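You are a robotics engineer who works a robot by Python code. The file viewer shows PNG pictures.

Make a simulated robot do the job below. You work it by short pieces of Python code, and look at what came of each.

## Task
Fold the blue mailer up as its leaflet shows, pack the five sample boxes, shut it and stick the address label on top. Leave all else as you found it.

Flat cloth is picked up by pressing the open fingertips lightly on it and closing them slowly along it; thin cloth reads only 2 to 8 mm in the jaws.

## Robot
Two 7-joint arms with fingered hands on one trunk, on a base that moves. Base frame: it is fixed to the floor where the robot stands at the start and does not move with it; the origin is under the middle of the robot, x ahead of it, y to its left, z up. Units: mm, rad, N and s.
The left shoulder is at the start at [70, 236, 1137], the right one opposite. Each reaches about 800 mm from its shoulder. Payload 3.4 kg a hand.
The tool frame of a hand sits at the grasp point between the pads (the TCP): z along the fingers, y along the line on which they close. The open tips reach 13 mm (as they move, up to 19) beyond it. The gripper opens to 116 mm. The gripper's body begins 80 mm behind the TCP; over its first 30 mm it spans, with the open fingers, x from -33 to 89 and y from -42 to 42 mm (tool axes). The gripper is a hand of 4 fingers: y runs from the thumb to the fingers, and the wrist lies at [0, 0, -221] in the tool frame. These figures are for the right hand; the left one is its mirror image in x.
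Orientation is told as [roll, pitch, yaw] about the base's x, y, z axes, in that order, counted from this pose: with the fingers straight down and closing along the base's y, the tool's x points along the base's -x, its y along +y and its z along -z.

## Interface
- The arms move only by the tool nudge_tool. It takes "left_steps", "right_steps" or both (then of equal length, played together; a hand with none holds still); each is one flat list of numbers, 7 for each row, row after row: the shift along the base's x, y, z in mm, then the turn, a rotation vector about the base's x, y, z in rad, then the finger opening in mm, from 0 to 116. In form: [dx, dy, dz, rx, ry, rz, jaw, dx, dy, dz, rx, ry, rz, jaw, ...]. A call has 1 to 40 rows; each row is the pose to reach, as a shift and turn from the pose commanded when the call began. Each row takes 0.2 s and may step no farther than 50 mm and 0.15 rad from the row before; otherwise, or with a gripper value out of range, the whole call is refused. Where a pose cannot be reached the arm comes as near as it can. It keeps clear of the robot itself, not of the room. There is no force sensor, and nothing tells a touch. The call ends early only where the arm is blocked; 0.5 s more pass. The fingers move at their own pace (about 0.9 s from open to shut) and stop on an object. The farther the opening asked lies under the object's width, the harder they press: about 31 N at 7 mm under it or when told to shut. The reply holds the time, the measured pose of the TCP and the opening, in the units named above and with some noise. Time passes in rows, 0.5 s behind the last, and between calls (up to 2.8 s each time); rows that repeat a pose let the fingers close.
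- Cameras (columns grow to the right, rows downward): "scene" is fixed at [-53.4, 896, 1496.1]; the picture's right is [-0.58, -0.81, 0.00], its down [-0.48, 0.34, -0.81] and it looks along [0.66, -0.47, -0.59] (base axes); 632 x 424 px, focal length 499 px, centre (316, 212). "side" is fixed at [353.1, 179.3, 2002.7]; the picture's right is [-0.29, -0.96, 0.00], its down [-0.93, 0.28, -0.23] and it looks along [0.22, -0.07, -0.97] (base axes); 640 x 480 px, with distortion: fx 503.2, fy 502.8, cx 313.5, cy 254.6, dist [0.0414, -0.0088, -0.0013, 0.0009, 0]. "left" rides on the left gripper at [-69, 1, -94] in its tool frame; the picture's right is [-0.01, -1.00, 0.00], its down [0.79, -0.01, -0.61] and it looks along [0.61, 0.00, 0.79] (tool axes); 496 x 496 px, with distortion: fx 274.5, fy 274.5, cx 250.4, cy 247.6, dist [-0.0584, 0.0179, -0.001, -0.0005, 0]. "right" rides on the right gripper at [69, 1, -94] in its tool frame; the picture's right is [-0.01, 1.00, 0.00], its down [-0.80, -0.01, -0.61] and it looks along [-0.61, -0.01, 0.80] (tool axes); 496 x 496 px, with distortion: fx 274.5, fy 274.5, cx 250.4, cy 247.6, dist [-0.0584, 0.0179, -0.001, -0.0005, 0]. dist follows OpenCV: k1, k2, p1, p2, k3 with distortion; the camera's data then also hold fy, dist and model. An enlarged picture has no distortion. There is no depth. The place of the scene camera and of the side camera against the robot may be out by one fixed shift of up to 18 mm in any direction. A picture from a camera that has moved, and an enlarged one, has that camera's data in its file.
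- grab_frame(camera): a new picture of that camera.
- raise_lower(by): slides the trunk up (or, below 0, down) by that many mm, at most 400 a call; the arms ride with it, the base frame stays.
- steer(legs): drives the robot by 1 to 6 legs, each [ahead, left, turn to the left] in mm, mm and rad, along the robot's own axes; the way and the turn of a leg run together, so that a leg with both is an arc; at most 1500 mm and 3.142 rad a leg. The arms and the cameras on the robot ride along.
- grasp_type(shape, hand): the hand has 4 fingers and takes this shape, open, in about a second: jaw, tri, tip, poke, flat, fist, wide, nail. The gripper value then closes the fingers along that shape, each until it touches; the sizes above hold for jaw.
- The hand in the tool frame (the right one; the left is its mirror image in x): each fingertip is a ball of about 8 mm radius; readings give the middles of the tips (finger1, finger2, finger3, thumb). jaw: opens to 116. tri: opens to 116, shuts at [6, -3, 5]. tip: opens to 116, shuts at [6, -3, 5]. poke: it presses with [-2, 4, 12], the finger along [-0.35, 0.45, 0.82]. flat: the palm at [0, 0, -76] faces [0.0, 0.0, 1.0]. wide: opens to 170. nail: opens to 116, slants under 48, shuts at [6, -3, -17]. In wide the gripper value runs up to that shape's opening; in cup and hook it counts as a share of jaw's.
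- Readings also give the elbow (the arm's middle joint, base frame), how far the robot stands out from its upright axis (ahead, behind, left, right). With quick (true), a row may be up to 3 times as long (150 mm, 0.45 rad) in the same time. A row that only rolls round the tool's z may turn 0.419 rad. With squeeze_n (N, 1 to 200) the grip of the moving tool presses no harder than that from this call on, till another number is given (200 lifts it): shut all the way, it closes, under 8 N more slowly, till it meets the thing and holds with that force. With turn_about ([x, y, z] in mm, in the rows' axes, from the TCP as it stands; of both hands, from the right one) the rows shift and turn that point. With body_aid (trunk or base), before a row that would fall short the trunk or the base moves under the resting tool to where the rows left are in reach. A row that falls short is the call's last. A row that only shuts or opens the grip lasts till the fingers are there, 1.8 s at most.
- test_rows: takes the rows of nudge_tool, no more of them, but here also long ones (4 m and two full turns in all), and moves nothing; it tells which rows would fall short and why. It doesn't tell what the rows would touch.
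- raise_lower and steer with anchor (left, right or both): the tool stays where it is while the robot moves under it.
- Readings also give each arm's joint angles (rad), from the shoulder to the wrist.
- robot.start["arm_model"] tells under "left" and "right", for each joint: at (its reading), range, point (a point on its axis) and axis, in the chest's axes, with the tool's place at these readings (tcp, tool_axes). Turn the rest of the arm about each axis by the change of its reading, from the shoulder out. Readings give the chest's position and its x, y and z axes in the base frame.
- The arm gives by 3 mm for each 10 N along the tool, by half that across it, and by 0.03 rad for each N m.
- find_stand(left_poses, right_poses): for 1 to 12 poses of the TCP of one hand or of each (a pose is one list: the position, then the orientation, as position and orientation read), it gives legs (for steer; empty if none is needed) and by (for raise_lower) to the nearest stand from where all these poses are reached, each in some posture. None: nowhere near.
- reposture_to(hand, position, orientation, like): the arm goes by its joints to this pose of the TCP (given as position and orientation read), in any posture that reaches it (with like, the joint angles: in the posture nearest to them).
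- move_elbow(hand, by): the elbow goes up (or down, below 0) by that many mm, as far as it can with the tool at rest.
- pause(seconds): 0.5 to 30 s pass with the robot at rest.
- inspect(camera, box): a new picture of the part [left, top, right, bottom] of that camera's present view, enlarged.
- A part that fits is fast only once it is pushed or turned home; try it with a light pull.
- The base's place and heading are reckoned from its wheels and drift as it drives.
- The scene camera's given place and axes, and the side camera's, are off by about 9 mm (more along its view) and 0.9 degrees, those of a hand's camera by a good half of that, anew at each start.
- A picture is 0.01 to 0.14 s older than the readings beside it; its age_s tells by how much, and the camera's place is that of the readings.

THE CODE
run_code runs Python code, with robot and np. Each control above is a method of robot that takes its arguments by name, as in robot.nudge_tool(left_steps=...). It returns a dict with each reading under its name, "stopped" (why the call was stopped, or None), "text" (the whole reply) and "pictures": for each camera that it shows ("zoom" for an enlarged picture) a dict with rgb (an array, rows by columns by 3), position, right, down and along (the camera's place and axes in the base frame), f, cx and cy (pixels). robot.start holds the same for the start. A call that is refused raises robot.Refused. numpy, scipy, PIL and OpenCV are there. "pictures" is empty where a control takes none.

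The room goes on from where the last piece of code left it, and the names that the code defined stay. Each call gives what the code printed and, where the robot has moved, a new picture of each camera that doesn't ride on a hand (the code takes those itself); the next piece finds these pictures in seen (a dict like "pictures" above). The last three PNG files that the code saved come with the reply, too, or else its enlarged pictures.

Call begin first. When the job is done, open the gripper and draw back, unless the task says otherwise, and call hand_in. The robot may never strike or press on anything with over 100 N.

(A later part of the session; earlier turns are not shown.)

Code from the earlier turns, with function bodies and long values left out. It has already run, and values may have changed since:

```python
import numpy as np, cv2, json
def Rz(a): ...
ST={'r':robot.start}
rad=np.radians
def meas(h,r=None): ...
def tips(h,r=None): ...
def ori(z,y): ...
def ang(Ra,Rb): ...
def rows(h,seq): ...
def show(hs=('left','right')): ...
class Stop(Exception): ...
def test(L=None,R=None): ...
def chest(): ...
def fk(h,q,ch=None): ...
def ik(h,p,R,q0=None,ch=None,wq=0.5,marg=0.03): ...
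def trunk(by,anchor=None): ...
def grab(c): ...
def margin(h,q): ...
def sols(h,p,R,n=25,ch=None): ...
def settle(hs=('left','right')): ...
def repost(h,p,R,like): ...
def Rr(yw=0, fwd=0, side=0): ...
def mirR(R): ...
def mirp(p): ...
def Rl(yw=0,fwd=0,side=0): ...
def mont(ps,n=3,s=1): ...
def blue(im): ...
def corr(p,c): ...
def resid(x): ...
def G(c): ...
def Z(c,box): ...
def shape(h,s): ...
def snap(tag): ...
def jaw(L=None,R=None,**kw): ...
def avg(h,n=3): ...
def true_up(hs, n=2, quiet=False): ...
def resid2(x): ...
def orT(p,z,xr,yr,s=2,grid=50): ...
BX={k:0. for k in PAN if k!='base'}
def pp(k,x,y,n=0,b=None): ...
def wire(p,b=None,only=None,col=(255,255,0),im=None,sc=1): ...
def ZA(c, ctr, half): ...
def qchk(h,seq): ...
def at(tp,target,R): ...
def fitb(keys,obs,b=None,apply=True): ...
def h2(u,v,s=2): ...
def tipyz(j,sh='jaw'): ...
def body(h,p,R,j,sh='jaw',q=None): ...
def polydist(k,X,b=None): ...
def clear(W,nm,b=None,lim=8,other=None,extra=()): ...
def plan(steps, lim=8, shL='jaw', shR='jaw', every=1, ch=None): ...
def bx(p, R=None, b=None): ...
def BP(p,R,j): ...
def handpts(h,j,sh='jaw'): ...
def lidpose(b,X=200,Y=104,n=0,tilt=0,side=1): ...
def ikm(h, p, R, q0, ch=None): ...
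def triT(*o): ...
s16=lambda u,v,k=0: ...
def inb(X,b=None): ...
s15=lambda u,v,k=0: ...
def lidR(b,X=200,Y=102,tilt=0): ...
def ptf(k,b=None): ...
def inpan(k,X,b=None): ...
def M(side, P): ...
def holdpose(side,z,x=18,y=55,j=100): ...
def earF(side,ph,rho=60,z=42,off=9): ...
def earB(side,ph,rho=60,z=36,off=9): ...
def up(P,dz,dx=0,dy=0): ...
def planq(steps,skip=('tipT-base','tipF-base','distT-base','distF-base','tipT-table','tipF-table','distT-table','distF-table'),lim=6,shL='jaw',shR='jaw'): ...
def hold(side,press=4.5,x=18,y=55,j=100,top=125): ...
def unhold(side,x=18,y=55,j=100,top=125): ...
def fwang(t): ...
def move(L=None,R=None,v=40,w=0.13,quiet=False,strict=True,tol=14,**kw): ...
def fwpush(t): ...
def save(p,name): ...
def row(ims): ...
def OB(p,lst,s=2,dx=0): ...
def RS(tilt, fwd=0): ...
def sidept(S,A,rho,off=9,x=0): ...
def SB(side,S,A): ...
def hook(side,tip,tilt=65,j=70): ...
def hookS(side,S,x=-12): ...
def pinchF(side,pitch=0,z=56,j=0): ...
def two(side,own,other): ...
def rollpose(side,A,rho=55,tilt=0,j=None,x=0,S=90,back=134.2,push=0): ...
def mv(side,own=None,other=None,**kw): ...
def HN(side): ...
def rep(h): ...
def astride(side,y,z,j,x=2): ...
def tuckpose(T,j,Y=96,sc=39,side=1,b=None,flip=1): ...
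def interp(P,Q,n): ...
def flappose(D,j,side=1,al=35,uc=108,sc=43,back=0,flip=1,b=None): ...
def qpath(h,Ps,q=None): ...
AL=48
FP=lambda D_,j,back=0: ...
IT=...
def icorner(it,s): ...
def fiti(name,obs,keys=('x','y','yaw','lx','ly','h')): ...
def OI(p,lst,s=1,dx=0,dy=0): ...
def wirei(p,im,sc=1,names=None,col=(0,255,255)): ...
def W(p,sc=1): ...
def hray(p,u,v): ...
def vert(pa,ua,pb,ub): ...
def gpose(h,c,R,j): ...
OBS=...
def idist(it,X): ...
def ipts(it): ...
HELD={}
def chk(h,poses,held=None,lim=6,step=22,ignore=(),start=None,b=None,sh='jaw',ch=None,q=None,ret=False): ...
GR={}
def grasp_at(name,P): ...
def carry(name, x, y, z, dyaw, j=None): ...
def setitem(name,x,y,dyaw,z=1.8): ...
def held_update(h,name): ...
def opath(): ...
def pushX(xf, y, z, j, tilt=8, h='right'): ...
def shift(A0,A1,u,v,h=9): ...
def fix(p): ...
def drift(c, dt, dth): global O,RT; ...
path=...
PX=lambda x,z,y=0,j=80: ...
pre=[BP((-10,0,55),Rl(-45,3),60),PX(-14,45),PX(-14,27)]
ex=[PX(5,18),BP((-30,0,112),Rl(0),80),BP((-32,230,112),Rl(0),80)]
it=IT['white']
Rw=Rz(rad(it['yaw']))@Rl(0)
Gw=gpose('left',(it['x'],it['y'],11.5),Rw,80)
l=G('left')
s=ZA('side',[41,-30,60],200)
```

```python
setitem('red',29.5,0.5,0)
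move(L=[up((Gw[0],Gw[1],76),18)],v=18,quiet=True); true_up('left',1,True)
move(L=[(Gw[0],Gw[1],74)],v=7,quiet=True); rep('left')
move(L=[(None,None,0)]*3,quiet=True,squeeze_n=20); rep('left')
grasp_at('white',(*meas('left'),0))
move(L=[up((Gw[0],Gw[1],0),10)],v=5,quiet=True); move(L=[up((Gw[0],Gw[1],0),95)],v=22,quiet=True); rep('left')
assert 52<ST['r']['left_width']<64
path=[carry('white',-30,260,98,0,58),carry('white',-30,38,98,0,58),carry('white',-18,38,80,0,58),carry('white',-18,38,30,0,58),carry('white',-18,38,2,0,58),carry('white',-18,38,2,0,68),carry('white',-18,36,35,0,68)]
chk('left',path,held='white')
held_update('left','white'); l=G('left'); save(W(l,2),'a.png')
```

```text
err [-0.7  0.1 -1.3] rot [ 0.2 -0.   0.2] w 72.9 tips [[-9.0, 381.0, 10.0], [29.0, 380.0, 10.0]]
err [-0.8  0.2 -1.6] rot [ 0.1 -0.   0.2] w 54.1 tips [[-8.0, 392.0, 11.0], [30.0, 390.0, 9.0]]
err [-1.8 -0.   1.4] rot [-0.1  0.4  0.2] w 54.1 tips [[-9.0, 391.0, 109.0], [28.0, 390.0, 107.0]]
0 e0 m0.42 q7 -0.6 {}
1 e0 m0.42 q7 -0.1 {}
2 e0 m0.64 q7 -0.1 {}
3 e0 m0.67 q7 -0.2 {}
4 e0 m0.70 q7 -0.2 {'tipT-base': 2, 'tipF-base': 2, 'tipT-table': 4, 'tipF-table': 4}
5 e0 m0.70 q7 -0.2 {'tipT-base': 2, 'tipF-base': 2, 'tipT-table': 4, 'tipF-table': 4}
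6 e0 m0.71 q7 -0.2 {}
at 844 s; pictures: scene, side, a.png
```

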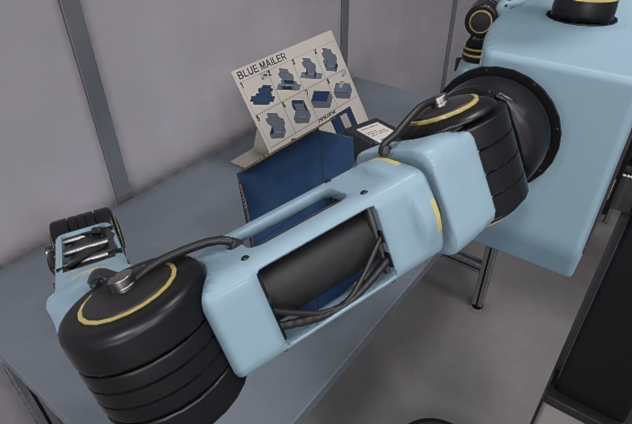

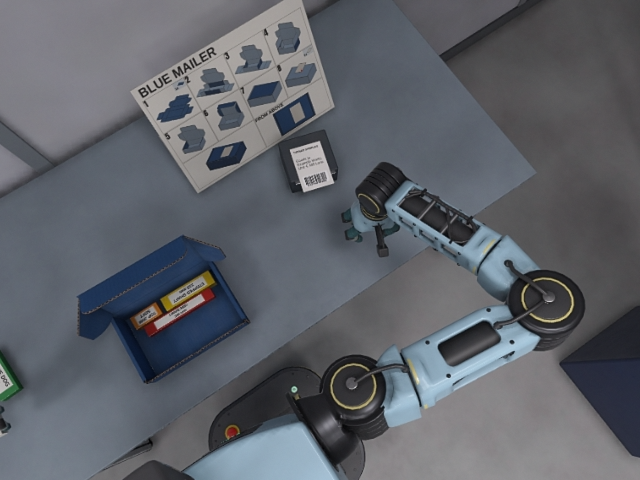

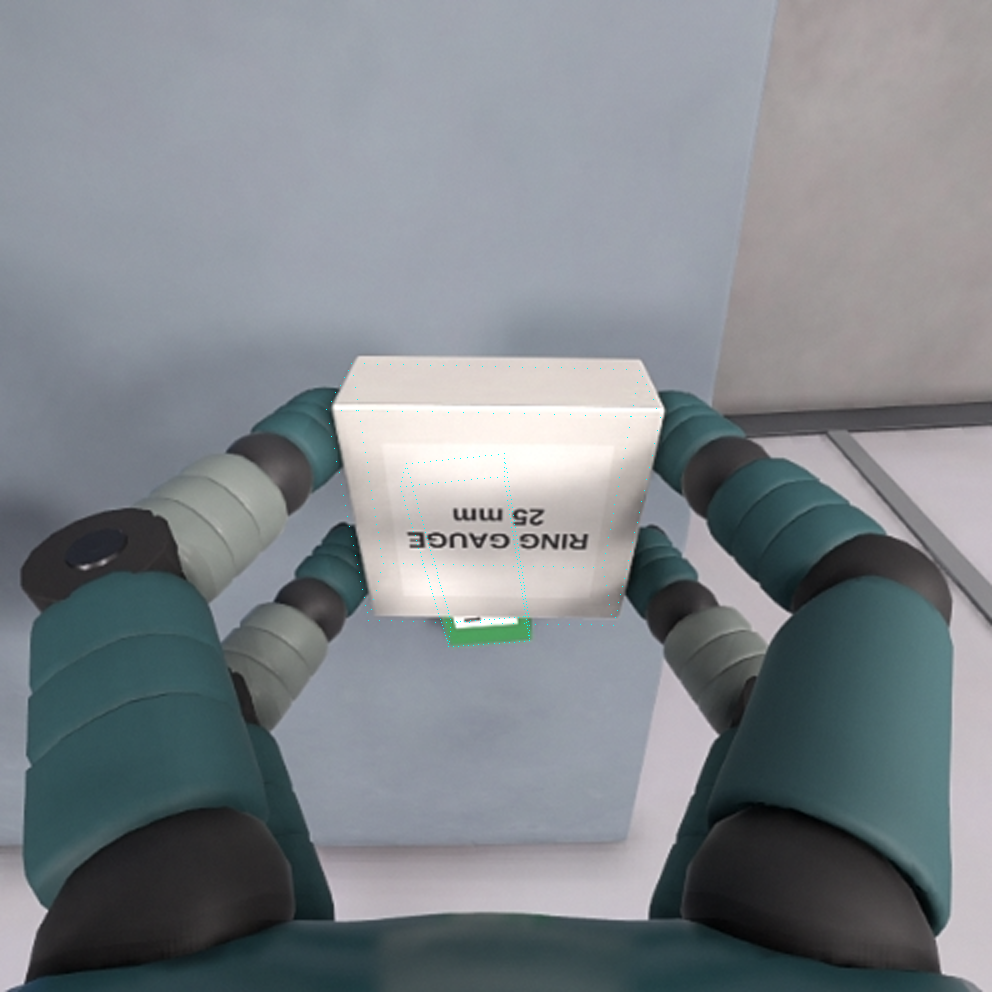

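```python
move(L=[(a,b_,0) for a,b_,c_ in path[:4]],v=28,quiet=True); true_up('left',1,True)
move(L=[carry('white',-18,40,8,0,0)],v=10,quiet=True); move(L=[carry('white',-18,40,2,0,0)],v=3,quiet=True); rep('left')
held_update('left','white'); IT['white']['z']=1.8; print(inb([IT['white']['x'],IT['white']['y'],0]))
move(L=[(None,None,68)]*3,quiet=True)
move(L=[carry('white',-18,38,36,0,68)],v=10,quiet=True)
def pushY(yf,x,z,j):
    R=Rl(-90); return BP((x,yf-8-19,z+4.7),R,j)
pre=[BP((-14,10,52),Rl(-20),30),BP((-14,-15,52),Rl(-90),12),pushY(4,-21,25,12)]
chk('left',pre+[pushY(4,-21,12.5,12)]); chk('left',[pushY(43,-21,12.5,12),pushY(30,-21,14,12),pushY(25,-21,50,12)],start=pushY(4,-21,12.5,12),ignore=('white',))
```

```text
err [ 0.8 -0.5  1. ] rot [ 0.3 -0.2 -0.1] w 54.2 tips [[-37.0, 5.0, 13.0], [1.0, 5.0, 12.0]]
[-17.09  39.62   0.  ]
0 e0 m0.60 q7 0.1 {'wrist-T': 6}
1 e0 m0.56 q7 1.3 {'wrist-T': 6}
2 e0 m0.53 q7 1.3 {}
3 e0 m0.52 q7 1.3 {'tipT-base': 3, 'tipF-base': 3, 'tipT-table': 4, 'tipF-table': 4, 'distT-white': 6, 'distF-white': 6}
0 e0 m0.58 q7 1.3 {'tipT-base': 3, 'tipF-base': 3, 'tipT-table': 4, 'tipF-table': 4}
1 e0 m0.60 q7 1.3 {'tipT-base': 4, 'tipF-base': 4}
2 e0 m0.60 q7 1.4 {}
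at 854 s; pictures: scene, side
```

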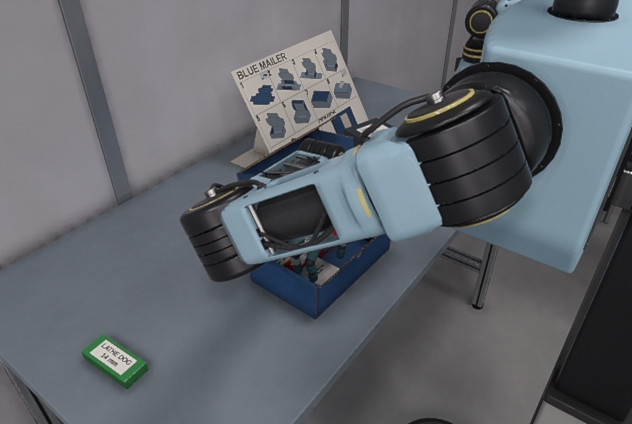

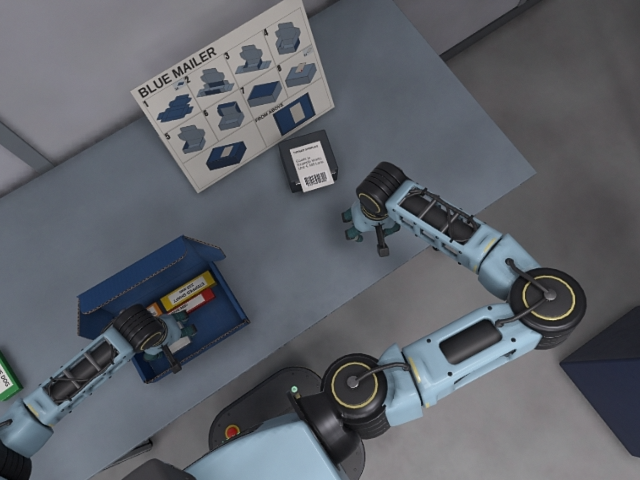

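```python
pre=[BP((-19,10,50),Rl(-20),30),BP((-19,-15,50),Rl(-90),12),pushY(3,-20,28,12)]
move(L=pre,v=25,quiet=True); true_up('left',1,True)
move(L=[pushY(4,-20,13,12)],v=5,quiet=True); rep('left')
move(L=[pushY(44,-20,13,12)],v=5,quiet=True,tol=8); rep('left')
setitem('white',-17,73.5,0)
it=IT['green']; Rg=Rz(rad(it['yaw']))@Rl(-90); Gg=gpose('left',(it['x'],it['y'],10.5),Rg,116)
ex=[pushY(30,-20,15,12),pushY(25,-21,60,12),BP((-34,0,112),Rl(-45),12),BP((-36,240,112),Rl(-45),12),up((Gg[0],Gg[1],116),85),up(Gg,30)]
chk('left',ex,ignore=('white',))
move(L=ex,v=30,quiet=True); true_up('left',1,True); rep('left')
l=G('left'); s=ZA('side',[41,-30,60],200)
save(row([W(l,2),W(s,2)]),'a.png')
```

```text
err [ 0.8 -0.1 -1.2] rot [-0.1 -0.2 -0.2] w 11.4 tips [[-5.0, -42.0, 11.0], [-5.0, -4.0, 12.0]]
err [-1.1 -1.6 -0.2] rot [-0.2 -0.3 -0.2] w 11.4 tips [[-7.0, -4.0, 12.0], [-7.0, 35.0, 13.0]]
0 e0 m0.59 q7 1.3 {'tipT-base': 5, 'tipF-base': 5}
1 e0 m0.60 q7 1.4 {}
2 e0 m0.60 q7 0.7 {}
3 e0 m0.41 q7 0.3 {}
4 e0 m0.47 q7 0.3 {}
5 e0 m0.82 q7 0.3 {}
err [ 1.4 -0.7 -1.3] rot [0.  0.1 0.4] w 115.4 tips [[196.0, 397.0, 39.0], [192.0, 434.0, 39.0]]
at 869 s; pictures: scene, side, a.png
```

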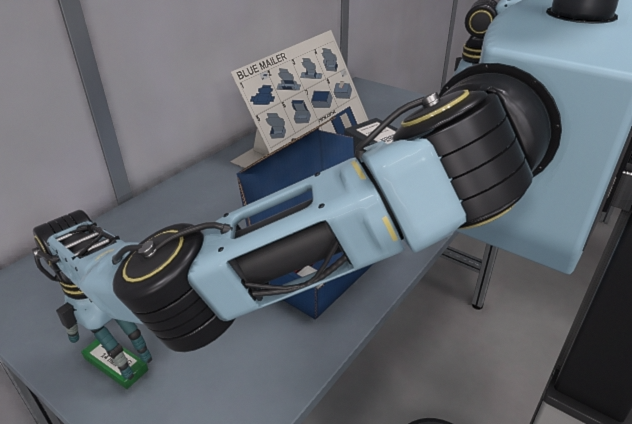

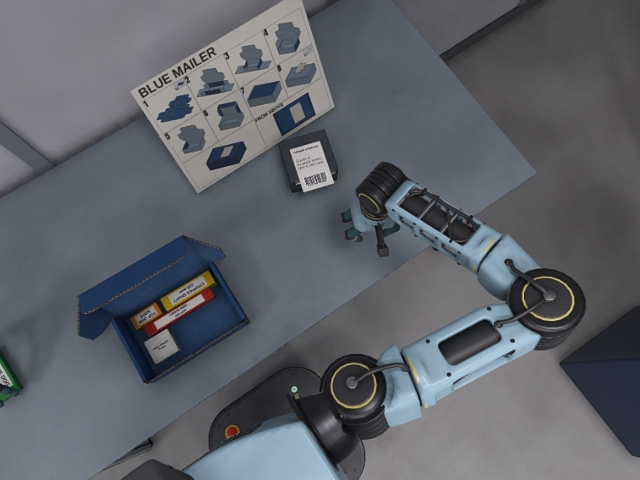

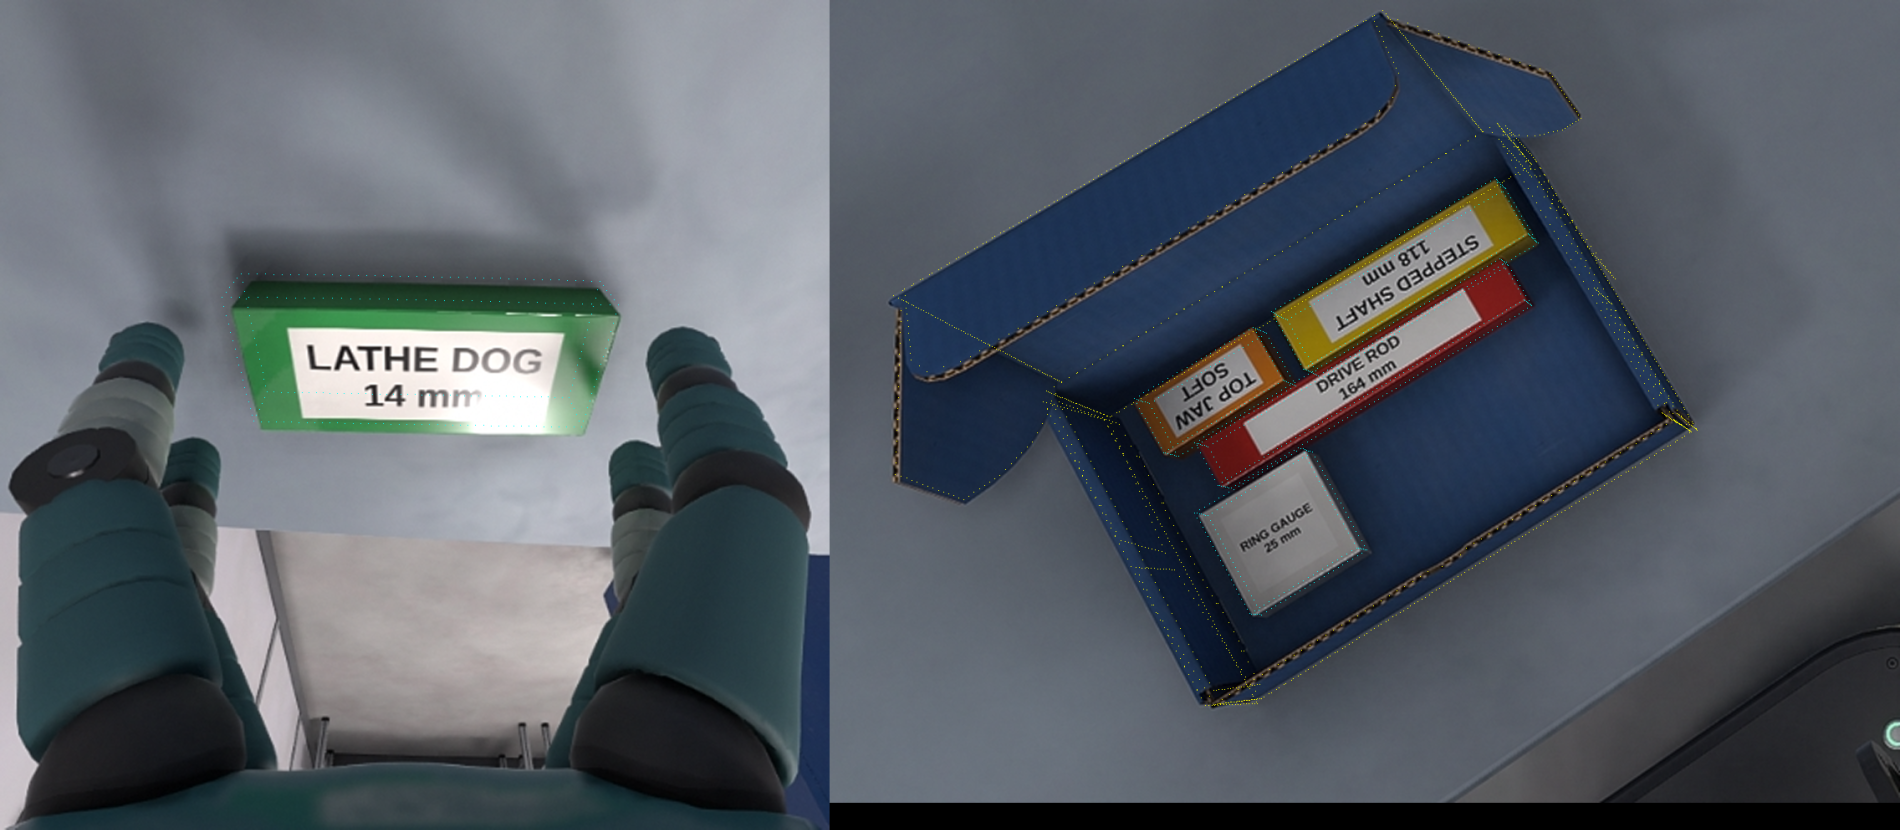

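```python
S3=2*1900/(992+1280)
fiti('green',OI(l,[((1,-1,1),(232,307)),((-1,-1,1),(620,315)),((-1,1,1),(583,436)),((1,1,1),(261,429)),((1,-1,0),(247,282)),((-1,-1,0),(602,288))],S3))
it=IT['green']; Rg=Rz(rad(it['yaw']))@Rl(-90); Gg=gpose('left',(it['x'],it['y'],11),Rg,116)
move(L=[up(Gg,15)],v=8,quiet=True); true_up('left',2,True); rep('left')
def tips_in(h,name):
    it=IT[name]; return ((tips(h)-[it['x'],it['y'],it['z']])@Rz(rad(it['yaw']))).round(1)
print(tips_in('left','green'))
l=G('left'); save(W(l,2),'a.png')
```

```text
green {'x': 175.3, 'y': 376.8, 'yaw': 3.6, 'lx': 109.7, 'ly': 45.1, 'h': 17.3, 'z': 0} resid 0.6
err [-0.1  1.2 -1.3] rot [ 0.1 -0.5 -0.2] w 115.4 tips [[192.0, 401.0, 25.0], [188.0, 438.0, 25.0]]
[[ 66.4 -17.5  24.9]
 [ 66.5  19.6  24.7]
 [-65.7  19.9  24.7]
 [-66.4 -17.   24.5]]
at 873 s; pictures: scene, side, a.png
```

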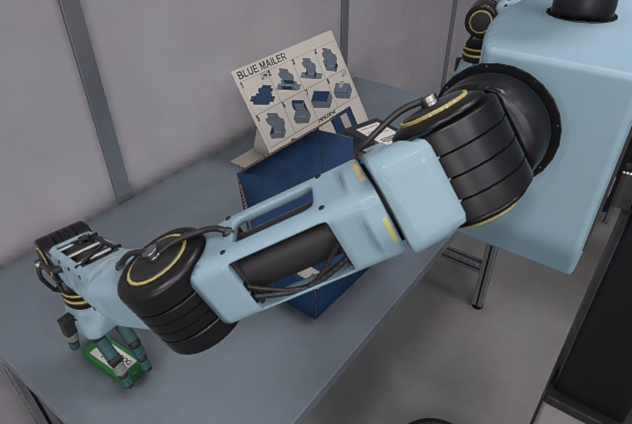

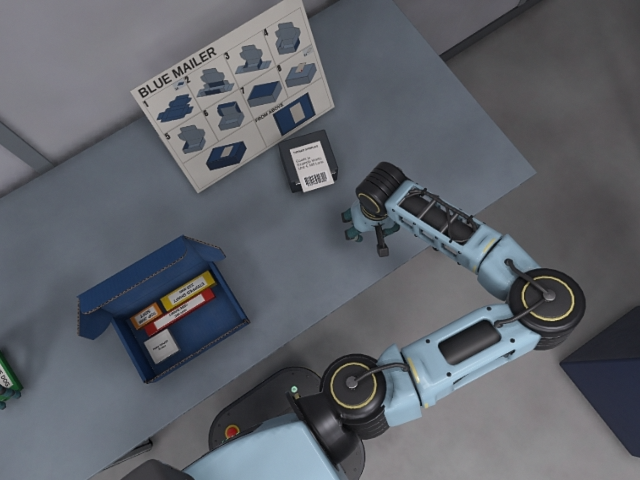

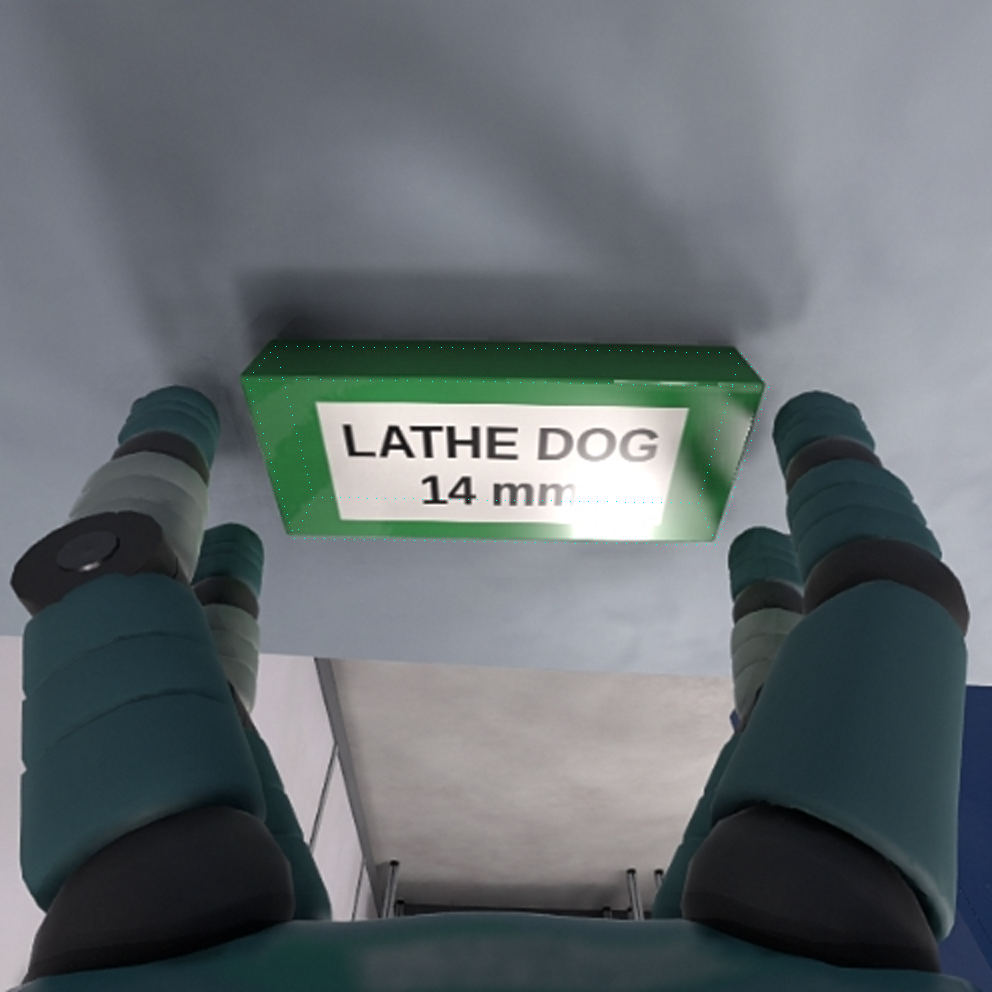

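```python
Gg2=up(Gg,0.3,-1.3,-1.6)
move(L=[up(Gg2,13),Gg2],v=4,quiet=True,tol=6); rep('left'); print(tips_in('left','green'))
move(L=[(None,None,0)]*3,quiet=True,squeeze_n=20); rep('left'); print(tips_in('left','green'))
grasp_at('green',(*meas('left'),0))
move(L=[up((Gg2[0],Gg2[1],0),10)],v=4,quiet=True); move(L=[up((Gg2[0],Gg2[1],0),40)],v=15,quiet=True); rep('left')
held_update('left','green')
path=[up((Gg2[0],Gg2[1],110),95),carry('green',-30,290,98,-90,110),carry('green',-30,-36,98,-90,110),carry('green',-18,-36,85,-90,110),carry('green',-16,-36,30,-90,110),carry('green',-14,-36,2,-90,110),carry('green',-14,-36,2,-90,116),carry('green',-17,-36,35,-90,116)]
chk('left',path,held='green')
l=G('left'); save(W(l,2),'a.png')
```

```text
err [-2.6  0.7 -1.1] rot [ 0.1 -0.5 -0.2] w 115.4 tips [[188.0, 399.0, 10.0], [185.0, 436.0, 10.0]]
[[ 62.4 -19.3  10.4]
 [ 63.   18.1   9.9]
 [-69.6  18.1  10.2]
 [-70.3 -18.8  10. ]]
err [-2.8  1.  -0.9] rot [ 0.1 -0.5 -0.1] w 108.6 tips [[184.0, 398.0, 10.0], [180.0, 436.0, 10.0]]
[[ 58.2 -19.1  10.4]
 [ 58.2  18.3  10.4]
 [-65.   18.6   9.4]
 [-64.3 -20.1  10. ]]
err [-3.4  2.5 -1.1] rot [ 0.1 -0.5 -0.2] w 108.7 tips [[183.0, 400.0, 50.0], [180.0, 437.0, 50.0]]
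0 e0 m0.61 q7 0.3 {}
1 e0 m0.44 q7 -0.7 {}
2 e0 m0.42 q7 -0.1 {}
3 e0 m0.54 q7 -0.1 {}
4 e0 m0.51 q7 -0.2 {}
5 e0 m0.48 q7 -0.3 {'tipT-white': 5, 'tipT-red': 4, 'tipT-base': 2, 'tipF-base': 3, 'tipT-table': 4, 'tipF-table': 5, 'distT-white': 4, 'distT-red': 4}
6 e0 m0.48 q7 -0.3 {'tipT-base': 2, 'tipF-base': 3, 'tipT-table': 4, 'tipF-table': 5, 'tipT-white': 2, 'distT-white': 2, 'tipT-red': 4, 'distT-red': 4}
7 e0 m0.50 q7 -0.2 {'tipT-white': 4}
at 877 s; pictures: scene, side, a.png
```

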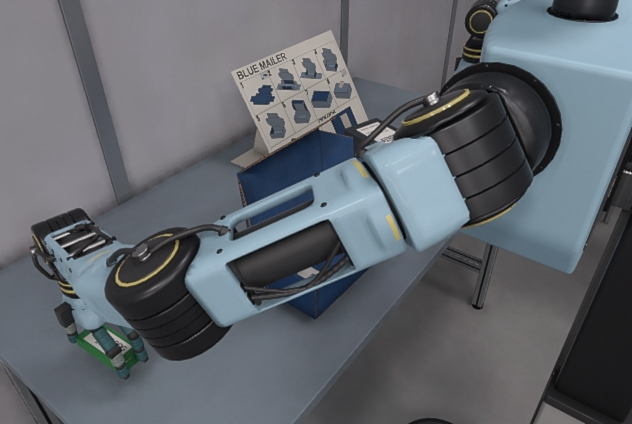

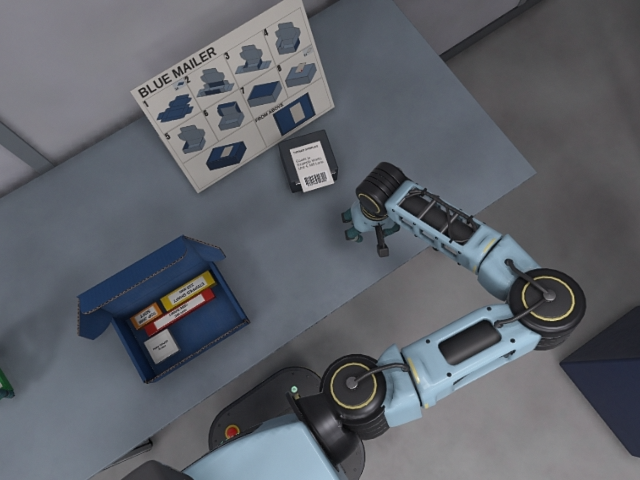

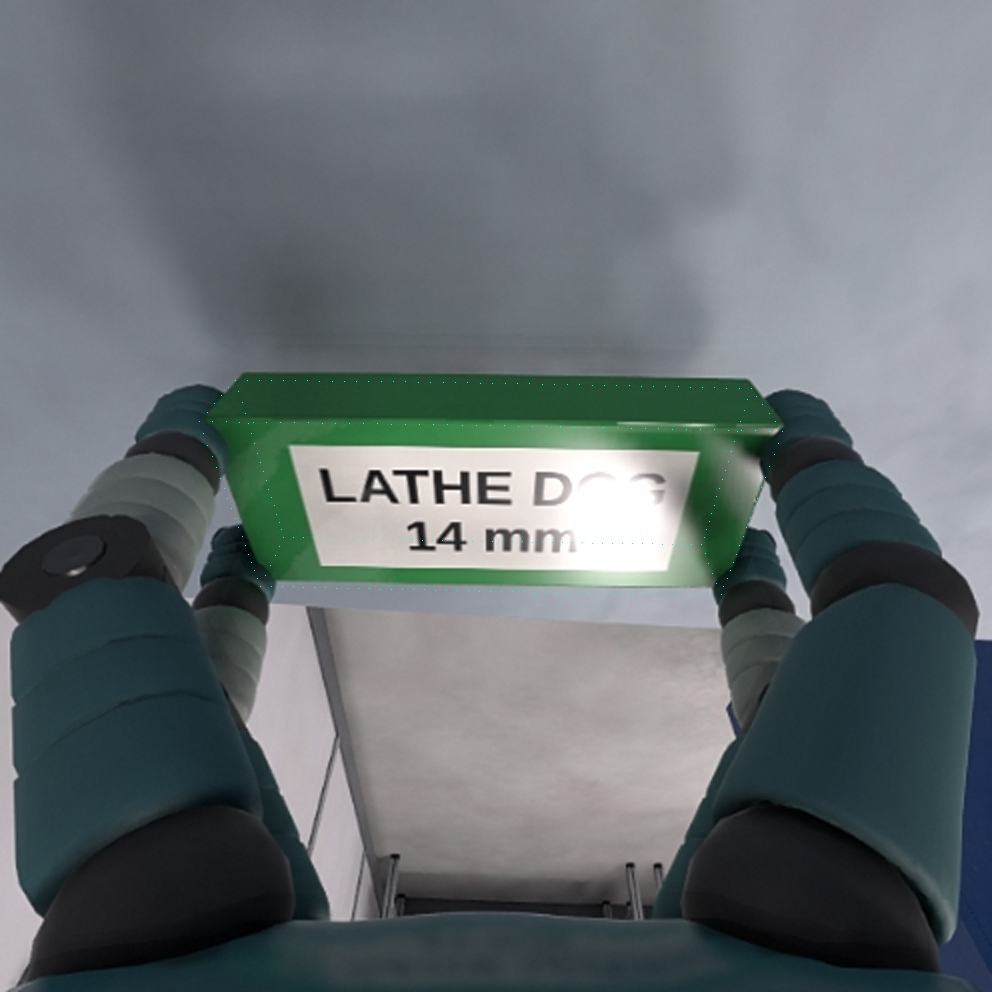

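```python
off=GR['green'][0].copy(); print(off); d=np.array([0,off[1]*0.85,0]); GR['green']=(off-d,GR['green'][1]); HELD['green']=HELD['green']-d
path=[up((Gg2[0],Gg2[1],0),95),carry('green',-30,290,98,-90,0),carry('green',-30,-36,98,-90,0),carry('green',-19,-36,85,-90,0),carry('green',-17,-36,30,-90,0)]
move(L=path,v=25,w=0.1,quiet=True); true_up('left',1,True); rep('left'); held_update('left','green')
l=G('left'); s=ZA('side',[41,-30,60],200)
save(row([W(l,2),W(s,2)]),'a.png')
```

```text
[ 0.309  4.013 15.133]
err [-1.   0.5 -0.4] rot [-0.2 -0.   0.1] w 108.7 tips [[-37.0, -97.0, 39.0], [0.0, -96.0, 40.0]]
at 886 s; pictures: scene, side, a.png
```

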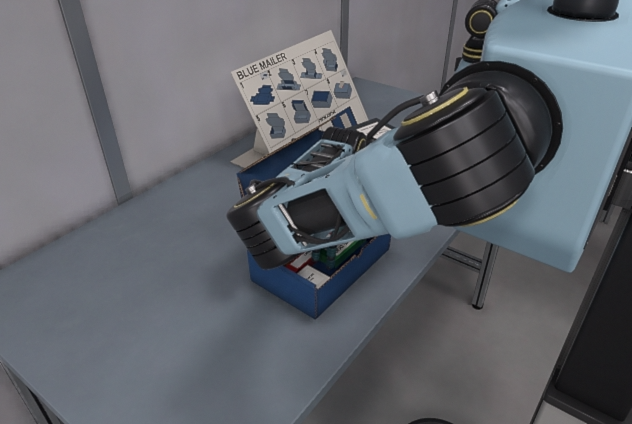

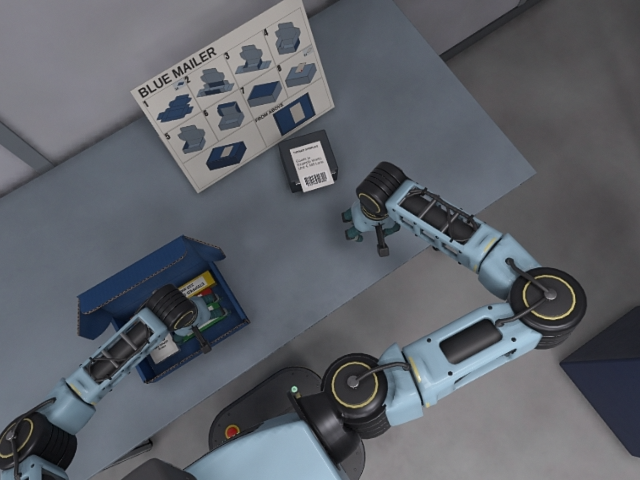

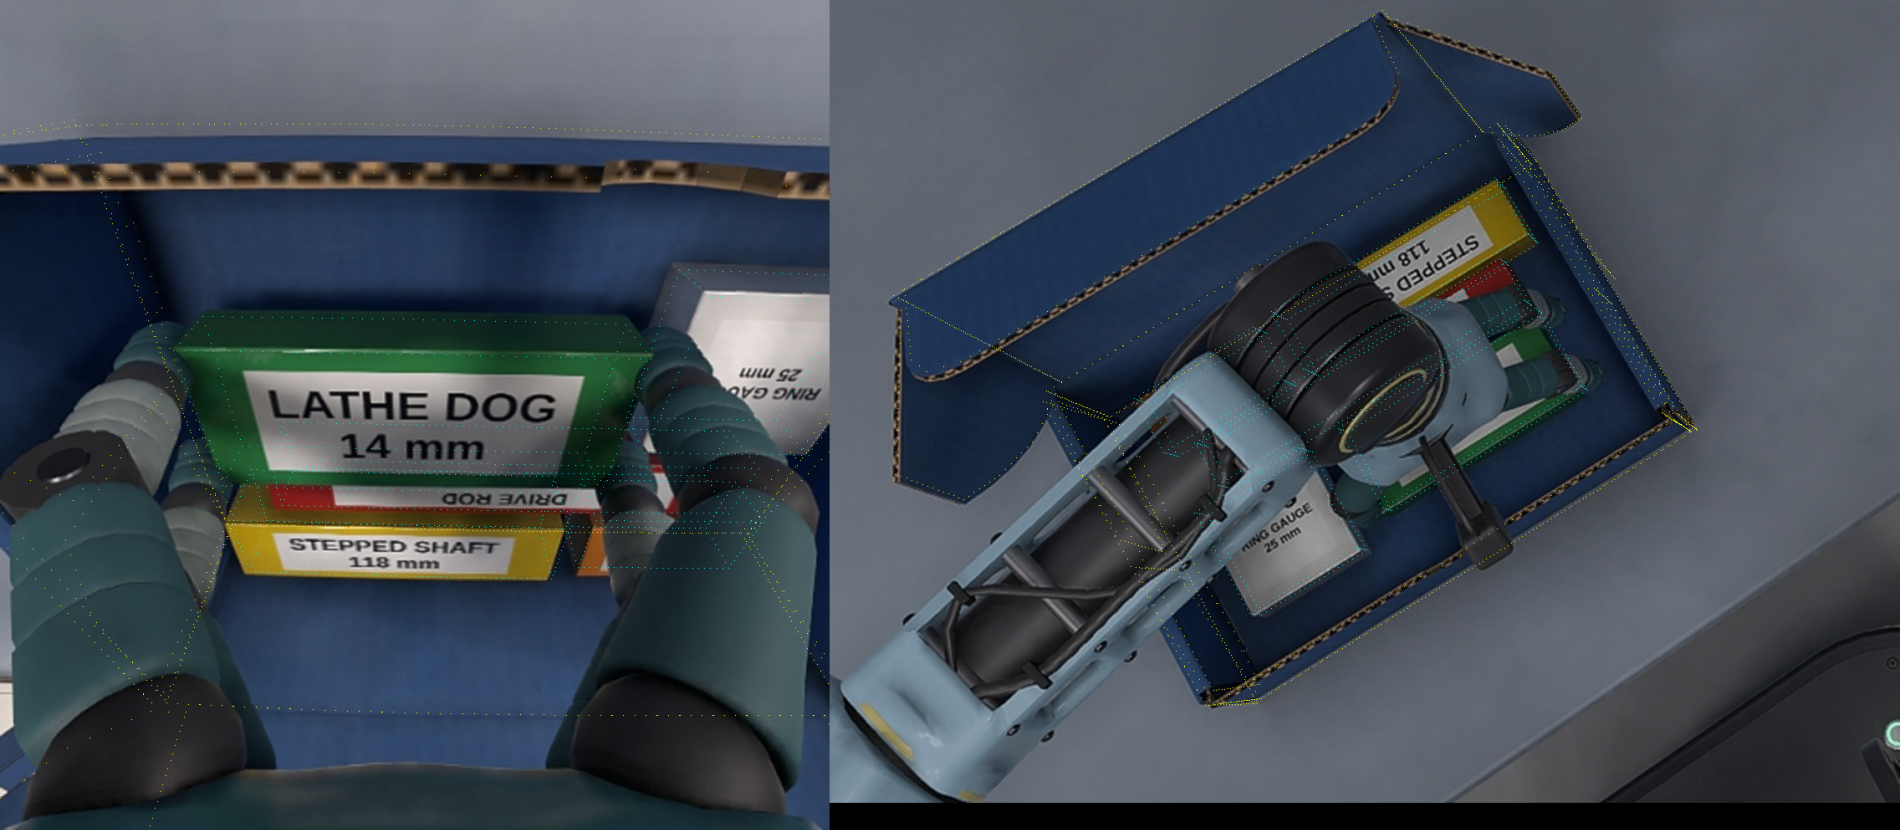

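```python
move(L=[carry('green',-15,-37,8,-90,0)],v=8,quiet=True); move(L=[carry('green',-15,-37,2,-90,0)],v=3,quiet=True); rep('left')
held_update('left','green'); IT['green']['z']=1.8
move(L=[(None,None,116)]*3,quiet=True); rep('left')
move(L=[carry('green',-15,-37,14,-90,116)],v=4,quiet=True)
ex=[carry('green',-19,-37,40,-90,116),BP((-36,-20,115),Rl(0),80),BP((-36,250,115),Rl(0),60)]
chk('left',ex,ignore=('green',))
move(L=ex,v=25,quiet=True)
s=ZA('side',[41,-30,60],200); save(W(s,2),'a.png')
```

```text
err [-1.   1.   2.1] rot [-0.3  0.1 -0. ] w 108.7 tips [[-35.0, -97.0, 14.0], [2.0, -96.0, 15.0]]
err [-0.8  0.8  1.9] rot [-0.3  0.1 -0. ] w 113.8 tips [[-36.0, -101.0, 15.0], [3.0, -101.0, 15.0]]
0 e0 m0.49 q7 -0.2 {}
1 e0 m0.54 q7 -0.1 {}
2 e0 m0.40 q7 -0.5 {}
at 895 s; pictures: scene, side, a.png
```

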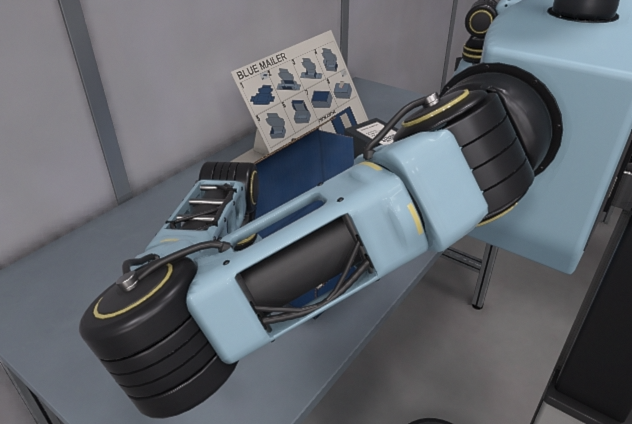

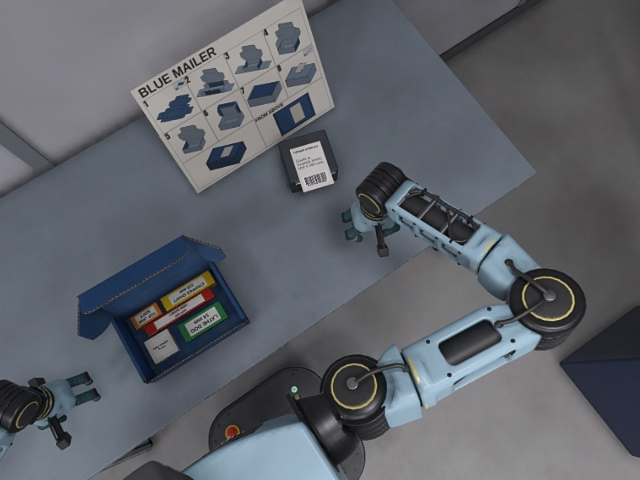

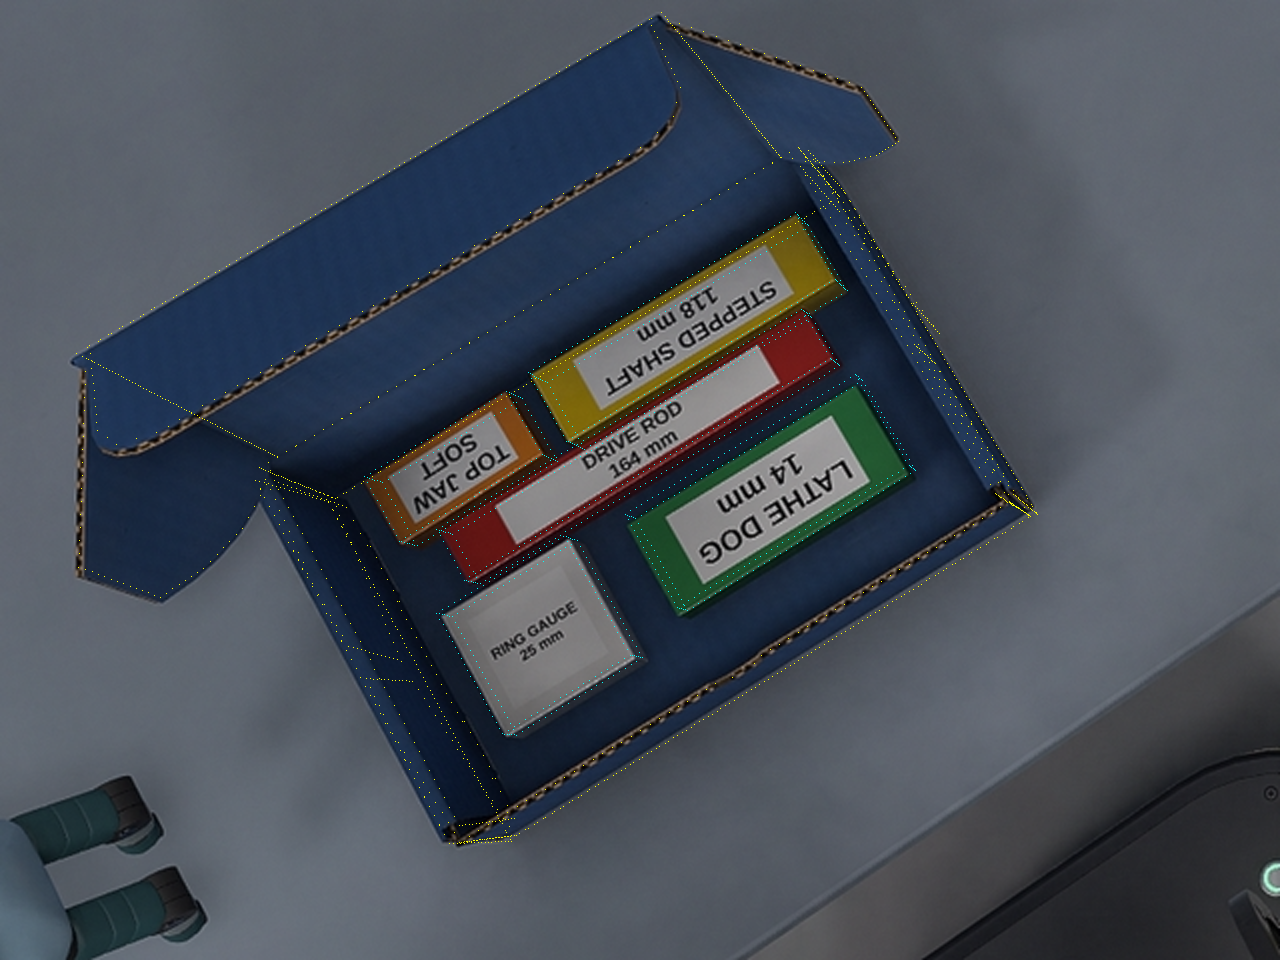

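```python
setitem('green',-16.5,-35,-90)
def lidb(phi,D=None,T=None,B=None):
    b=dict(BX); b['B']=B if B is not None else 86.6+4.4*np.clip((97-phi)/20,0,1); b['L']=180-b['B']-phi
    if D is not None: b['Dl']=b['Dr']=D
    if T is not None: b['T']=T
    return b
TH=9.6
def cornerpose(side,phi,D,be=24,ga=28,s=44,us=92,out=0,lift=0,B=None,Df=94):
    # lid axes: u along the lid, y outward, n toward the inside
    b=lidb(phi,B=B); R,t=ptf('L',b); ex,ey,ez=R.T; ey=ey*side
    be_,ga_=rad(be),rad(ga)
    inw=-(np.cos(ga_)*ey+np.sin(ga_)*ex)
    z=np.cos(be_)*inw+np.sin(be_)*ez; y=-np.cos(be_)*ez+np.sin(be_)*inw; Rt=ori(z,y)
    sp=lambda D:(114+s*np.cos(rad(D))+TH*np.sin(rad(D)),s*np.sin(rad(D))-TH*np.cos(rad(D)))
    w=(sp(Df)[1]+TH)/np.cos(be_); Y,n=sp(D)
    sx=19 if (Rt[:,0]@ey)<0 else -19          # the side tip that stands further in
    tip=pp('L',158.5+us,side*(Y+out),n-lift,b)
    return (at((sx,-w/2,4.7),tip,Rt),Rt,w-16)
for side,h in ((1,'left'),(-1,'right')):
    P=cornerpose(side,97,94); b=lidb(97,94); tp=np.array([P[0]+P[1]@np.array([sx,sy*(P[2]/2+8),4.7]) for sx in (-19,19) for sy in (1,-1)])
    print(h,'jaw',round(P[2],1),'tips in lid frame',(inpan('L',tp,b)-[158.5,0,0]).round(0).tolist(),'cam',(P[1][:,0]*(-side)).round(2))
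    q=np.array(ST['r'][h+'_joint angles'])
    q,e=ikm(h,*flappose(0,44,side=side,back=62,al=AL)[:2],np.array([0.95,0.82,-0.9,1.4,1.84,-1.48,0.44]))
    for phi,D_,out in [(97,55,30),(97,55,0),(97,75,0),(97,94,0),(80,94,0),(65,94,0),(50,94,0),(38,94,0)]:
        P=cornerpose(side,phi,D_,out=out); q,e=ikm(h,P[0],P[1],q); b=lidb(phi,D_)
        Wp,nm=body(h,*P,'jaw',q); c=clear(Wp,nm,b,6)
        print(phi,D_,'e%.0f m%.2f'%(e,margin(h,q)),q.round(2),c)
```

```text
left jaw 43.3 tips in lid frame [[81.0, 99.0, -10.0], [92.0, 121.0, 45.0], [47.0, 117.0, -10.0], [58.0, 138.0, 45.0]] cam [ 0.09 -0.47  0.88]
97 55 e15 m0.11 [ 1.11  0.27 -1.32  0.2   2.29 -1.9  -0.32] {}
97 55 e11 m0.15 [ 1.11  0.22 -1.32  0.2   2.29 -1.86 -0.29] {'tipT-Dl': 1.0}
97 75 e2 m0.15 [ 1.1   0.2  -1.32  0.22  2.3  -1.85 -0.28] {'tipF-L': 5.0, 'tipT-Dl': 1.0, 'tipF-Dl': 5.0}
97 94 e0 m0.24 [ 1.07  0.28 -1.31  0.42  2.32 -1.77 -0.19] {'tipF-L': 1.0, 'tipT-Dl': 1.0, 'tipF-Dl': 1.0}
80 94 e0 m0.61 [ 0.95  0.65 -1.26  1.13  2.24 -1.4  -0.2 ] {'tipF-L': 1.0, 'tipT-Dl': 1.0, 'tipF-Dl': 1.0}
65 94 e0 m0.70 [ 0.85  0.82 -1.23  1.43  2.16 -1.15 -0.31] {'tipF-L': 1.0, 'tipT-Dl': 1.0, 'tipF-Dl': 1.0}
50 94 e0 m0.79 [ 0.75  0.94 -1.21  1.64  2.07 -0.91 -0.46] {'tipF-L': 1.0, 'tipT-Dl': 1.0, 'tipF-Dl': 1.0}
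38 94 e0 m0.76 [ 0.65  1.01 -1.2   1.75  2.02 -0.72 -0.63] {'tipF-L': 1.0, 'tipT-Dl': 1.0, 'tipF-Dl': 1.0, 'tipT-Sl': 4.0, 'tipT-Rl': 4.0}
right jaw 43.3 tips in lid frame [[47.0, -117.0, -10.0], [58.0, -138.0, 45.0], [81.0, -99.0, -10.0], [92.0, -121.0, 45.0]] cam [0.12 0.47 0.88]
97 55 e7 m0.07 [ 1.09  0.36 -1.3   0.2   2.29 -1.93 -0.35] {}
97 55 e2 m0.11 [ 1.09  0.31 -1.3   0.22  2.3  -1.9  -0.32] {'tipT-Dr': 1.0}
97 75 e0 m0.23 [ 1.04  0.45 -1.29  0.53  2.33 -1.78 -0.2 ] {'tipF-L': 5.0, 'tipT-Dr': 1.0, 'tipF-Dr': 5.0}
97 94 e0 m0.29 [ 1.02  0.49 -1.27  0.64  2.34 -1.72 -0.15] {'tipF-L': 1.0, 'tipF-Dr': 1.0, 'tipT-Dr': 1.0}
80 94 e0 m0.60 [ 0.89  0.79 -1.21  1.21  2.26 -1.39 -0.21] {'tipF-L': 1.0, 'tipF-Dr': 1.0, 'tipT-Dr': 1.0}
65 94 e0 m0.67 [ 0.79  0.95 -1.18  1.49  2.19 -1.14 -0.34] {'tipF-L': 1.0, 'tipF-Dr': 1.0, 'tipT-Dr': 1.0}
50 94 e0 m0.73 [ 0.67  1.07 -1.16  1.69  2.13 -0.9  -0.52] {'tipF-L': 1.0, 'tipF-Dr': 1.0, 'tipT-Dr': 1.0}
38 94 e0 m0.72 [ 0.56  1.13 -1.14  1.79  2.11 -0.7  -0.71] {'tipF-L': 1.0, 'tipF-Dr': 1.0, 'tipT-Dr': 1.0, 'tipT-Sr': 4.0, 'tipT-Rr': 4.0}
at 895 s; pictures: none, as the robot has not moved
```

```python
CP=lambda side,phi,D_,**k: cornerpose(side,phi,D_,**dict(dict(be=24,ga=36,s=44,us=120),**k))
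ch=chest(); ch=(ch[0]+np.array([0,0,-45]),ch[1])
for side,h in ((1,'left'),(-1,'right')):
    q=np.array([0.95,0.82,-0.9,1.4,1.84,-1.48,0.2])
    for phi,D_,out in [(97,48,30),(97,55,0),(93,75,0),(88,94,0),(65,94,0),(50,94,0),(38,94,0),(38,94,8),(38,94,40)]:
        P=CP(side,phi,D_,out=out); q,e=ikm(h,P[0],P[1],q,ch); b=lidb(phi,D_)
        Wp,nm=body(h,*P,'jaw',None); c=clear(Wp,nm,b,6)
        for name,it in OBS.items():
            d=(idist(it,Wp[:,:3])-Wp[:,3]).min()
            if d<40: c[name]=round(d)
        print(phi,D_,'e%.0f m%.2f'%(e,margin(h,q)),q.round(2),c)
```

```text
97 48 e0 m0.13 [ 1.26  0.42 -1.41  0.51  2.34 -1.87 -0.06] {}
97 55 e0 m0.23 [ 1.24  0.45 -1.4   0.67  2.35 -1.78  0.03] {'tipT-Dl': 1.0}
93 75 e0 m0.39 [ 1.21  0.59 -1.39  0.98  2.34 -1.62  0.09] {'tipF-L': 5.0, 'tipT-Dl': 1.0, 'tipF-Dl': 5.0}
88 94 e0 m0.52 [ 1.18  0.68 -1.37  1.2   2.3  -1.49  0.12] {'tipF-L': 1.0, 'tipT-Dl': 1.0, 'tipF-Dl': 4.0}
65 94 e0 m0.76 [ 1.08  0.99 -1.35  1.75  2.11 -1.08  0.02] {'tipF-L': 1.0, 'tipT-Dl': 1.0, 'tipF-Dl': 4.0}
50 94 e0 m0.54 [ 1.    1.14 -1.37  1.98  1.95 -0.81 -0.07] {'tipF-L': 1.0, 'tipT-Dl': 1.0, 'tipF-Dl': 4.0}
38 94 e0 m0.41 [ 0.91  1.23 -1.41  2.1   1.79 -0.58 -0.16] {'tipF-L': 1.0, 'tipT-Dl': 1.0, 'tipF-Dl': 4.0}
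38 94 e0 m0.42 [ 0.91  1.25 -1.4   2.1   1.83 -0.59 -0.2 ] {'tipF-L': 1.0, 'tipF-Dl': 2.0}
38 94 e0 m0.44 [ 0.88  1.32 -1.37  2.07  1.98 -0.62 -0.37] {}
97 48 e0 m0.17 [ 1.23  0.6  -1.4   0.68  2.36 -1.84 -0.03] {}
97 55 e0 m0.25 [ 1.21  0.62 -1.38  0.82  2.37 -1.75  0.05] {'tipT-Dr': 1.0}
93 75 e0 m0.39 [ 1.17  0.74 -1.36  1.08  2.35 -1.61  0.1 ] {'tipF-L': 5.0, 'tipT-Dr': 1.0, 'tipF-Dr': 5.0}
88 94 e0 m0.52 [ 1.13  0.82 -1.33  1.28  2.3  -1.49  0.12] {'tipF-L': 1.0, 'tipF-Dr': 4.0, 'tipT-Dr': 1.0}
65 94 e0 m0.71 [ 1.03  1.13 -1.31  1.8   2.14 -1.08 -0.02] {'tipF-L': 1.0, 'tipF-Dr': 4.0, 'tipT-Dr': 1.0}
50 94 e0 m0.49 [ 0.94  1.28 -1.33  2.02  2.01 -0.79 -0.15] {'tipF-L': 1.0, 'tipF-Dr': 4.0, 'tipT-Dr': 1.0}
38 94 e0 m0.37 [ 0.86  1.37 -1.38  2.14  1.9  -0.54 -0.27] {'tipF-L': 1.0, 'tipF-Dr': 4.0, 'tipT-Dr': 1.0}
38 94 e0 m0.38 [ 0.85  1.39 -1.38  2.14  1.94 -0.55 -0.32] {'tipF-L': 1.0, 'tipF-Dr': 2.0}
38 94 e0 m0.41 [ 0.83  1.46 -1.36  2.1   2.11 -0.59 -0.5 ] {}
at 895 s; pictures: none, as the robot has not moved
```

```python
trunk(-42); print(chest()[0].round(0))
SL=CP(1,97,55,out=25); SR=CP(-1,97,48,out=25)
PL=[BP((30,260,140),Rl(0),SL[2]),CP(1,97,55,out=70,lift=-15),SL]
PR=[BP((30,-300,150),Rr(-10),SR[2]),CP(-1,97,48,out=70,lift=-15),SR]
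chk('left',PL,lim=12); chk('right',PR,lim=12)
```

```text
[-361.   -8.  438.]
0 e0 m0.42 q7 -0.7 {}
1 e0 m0.15 q7 -0.1 {}
2 e0 m0.16 q7 -0.0 {}
0 e0 m0.42 q7 -0.7 {}
1 e0 m0.14 q7 -0.1 {}
2 e0 m0.15 q7 -0.0 {}
at 896 s; pictures: scene, side
```

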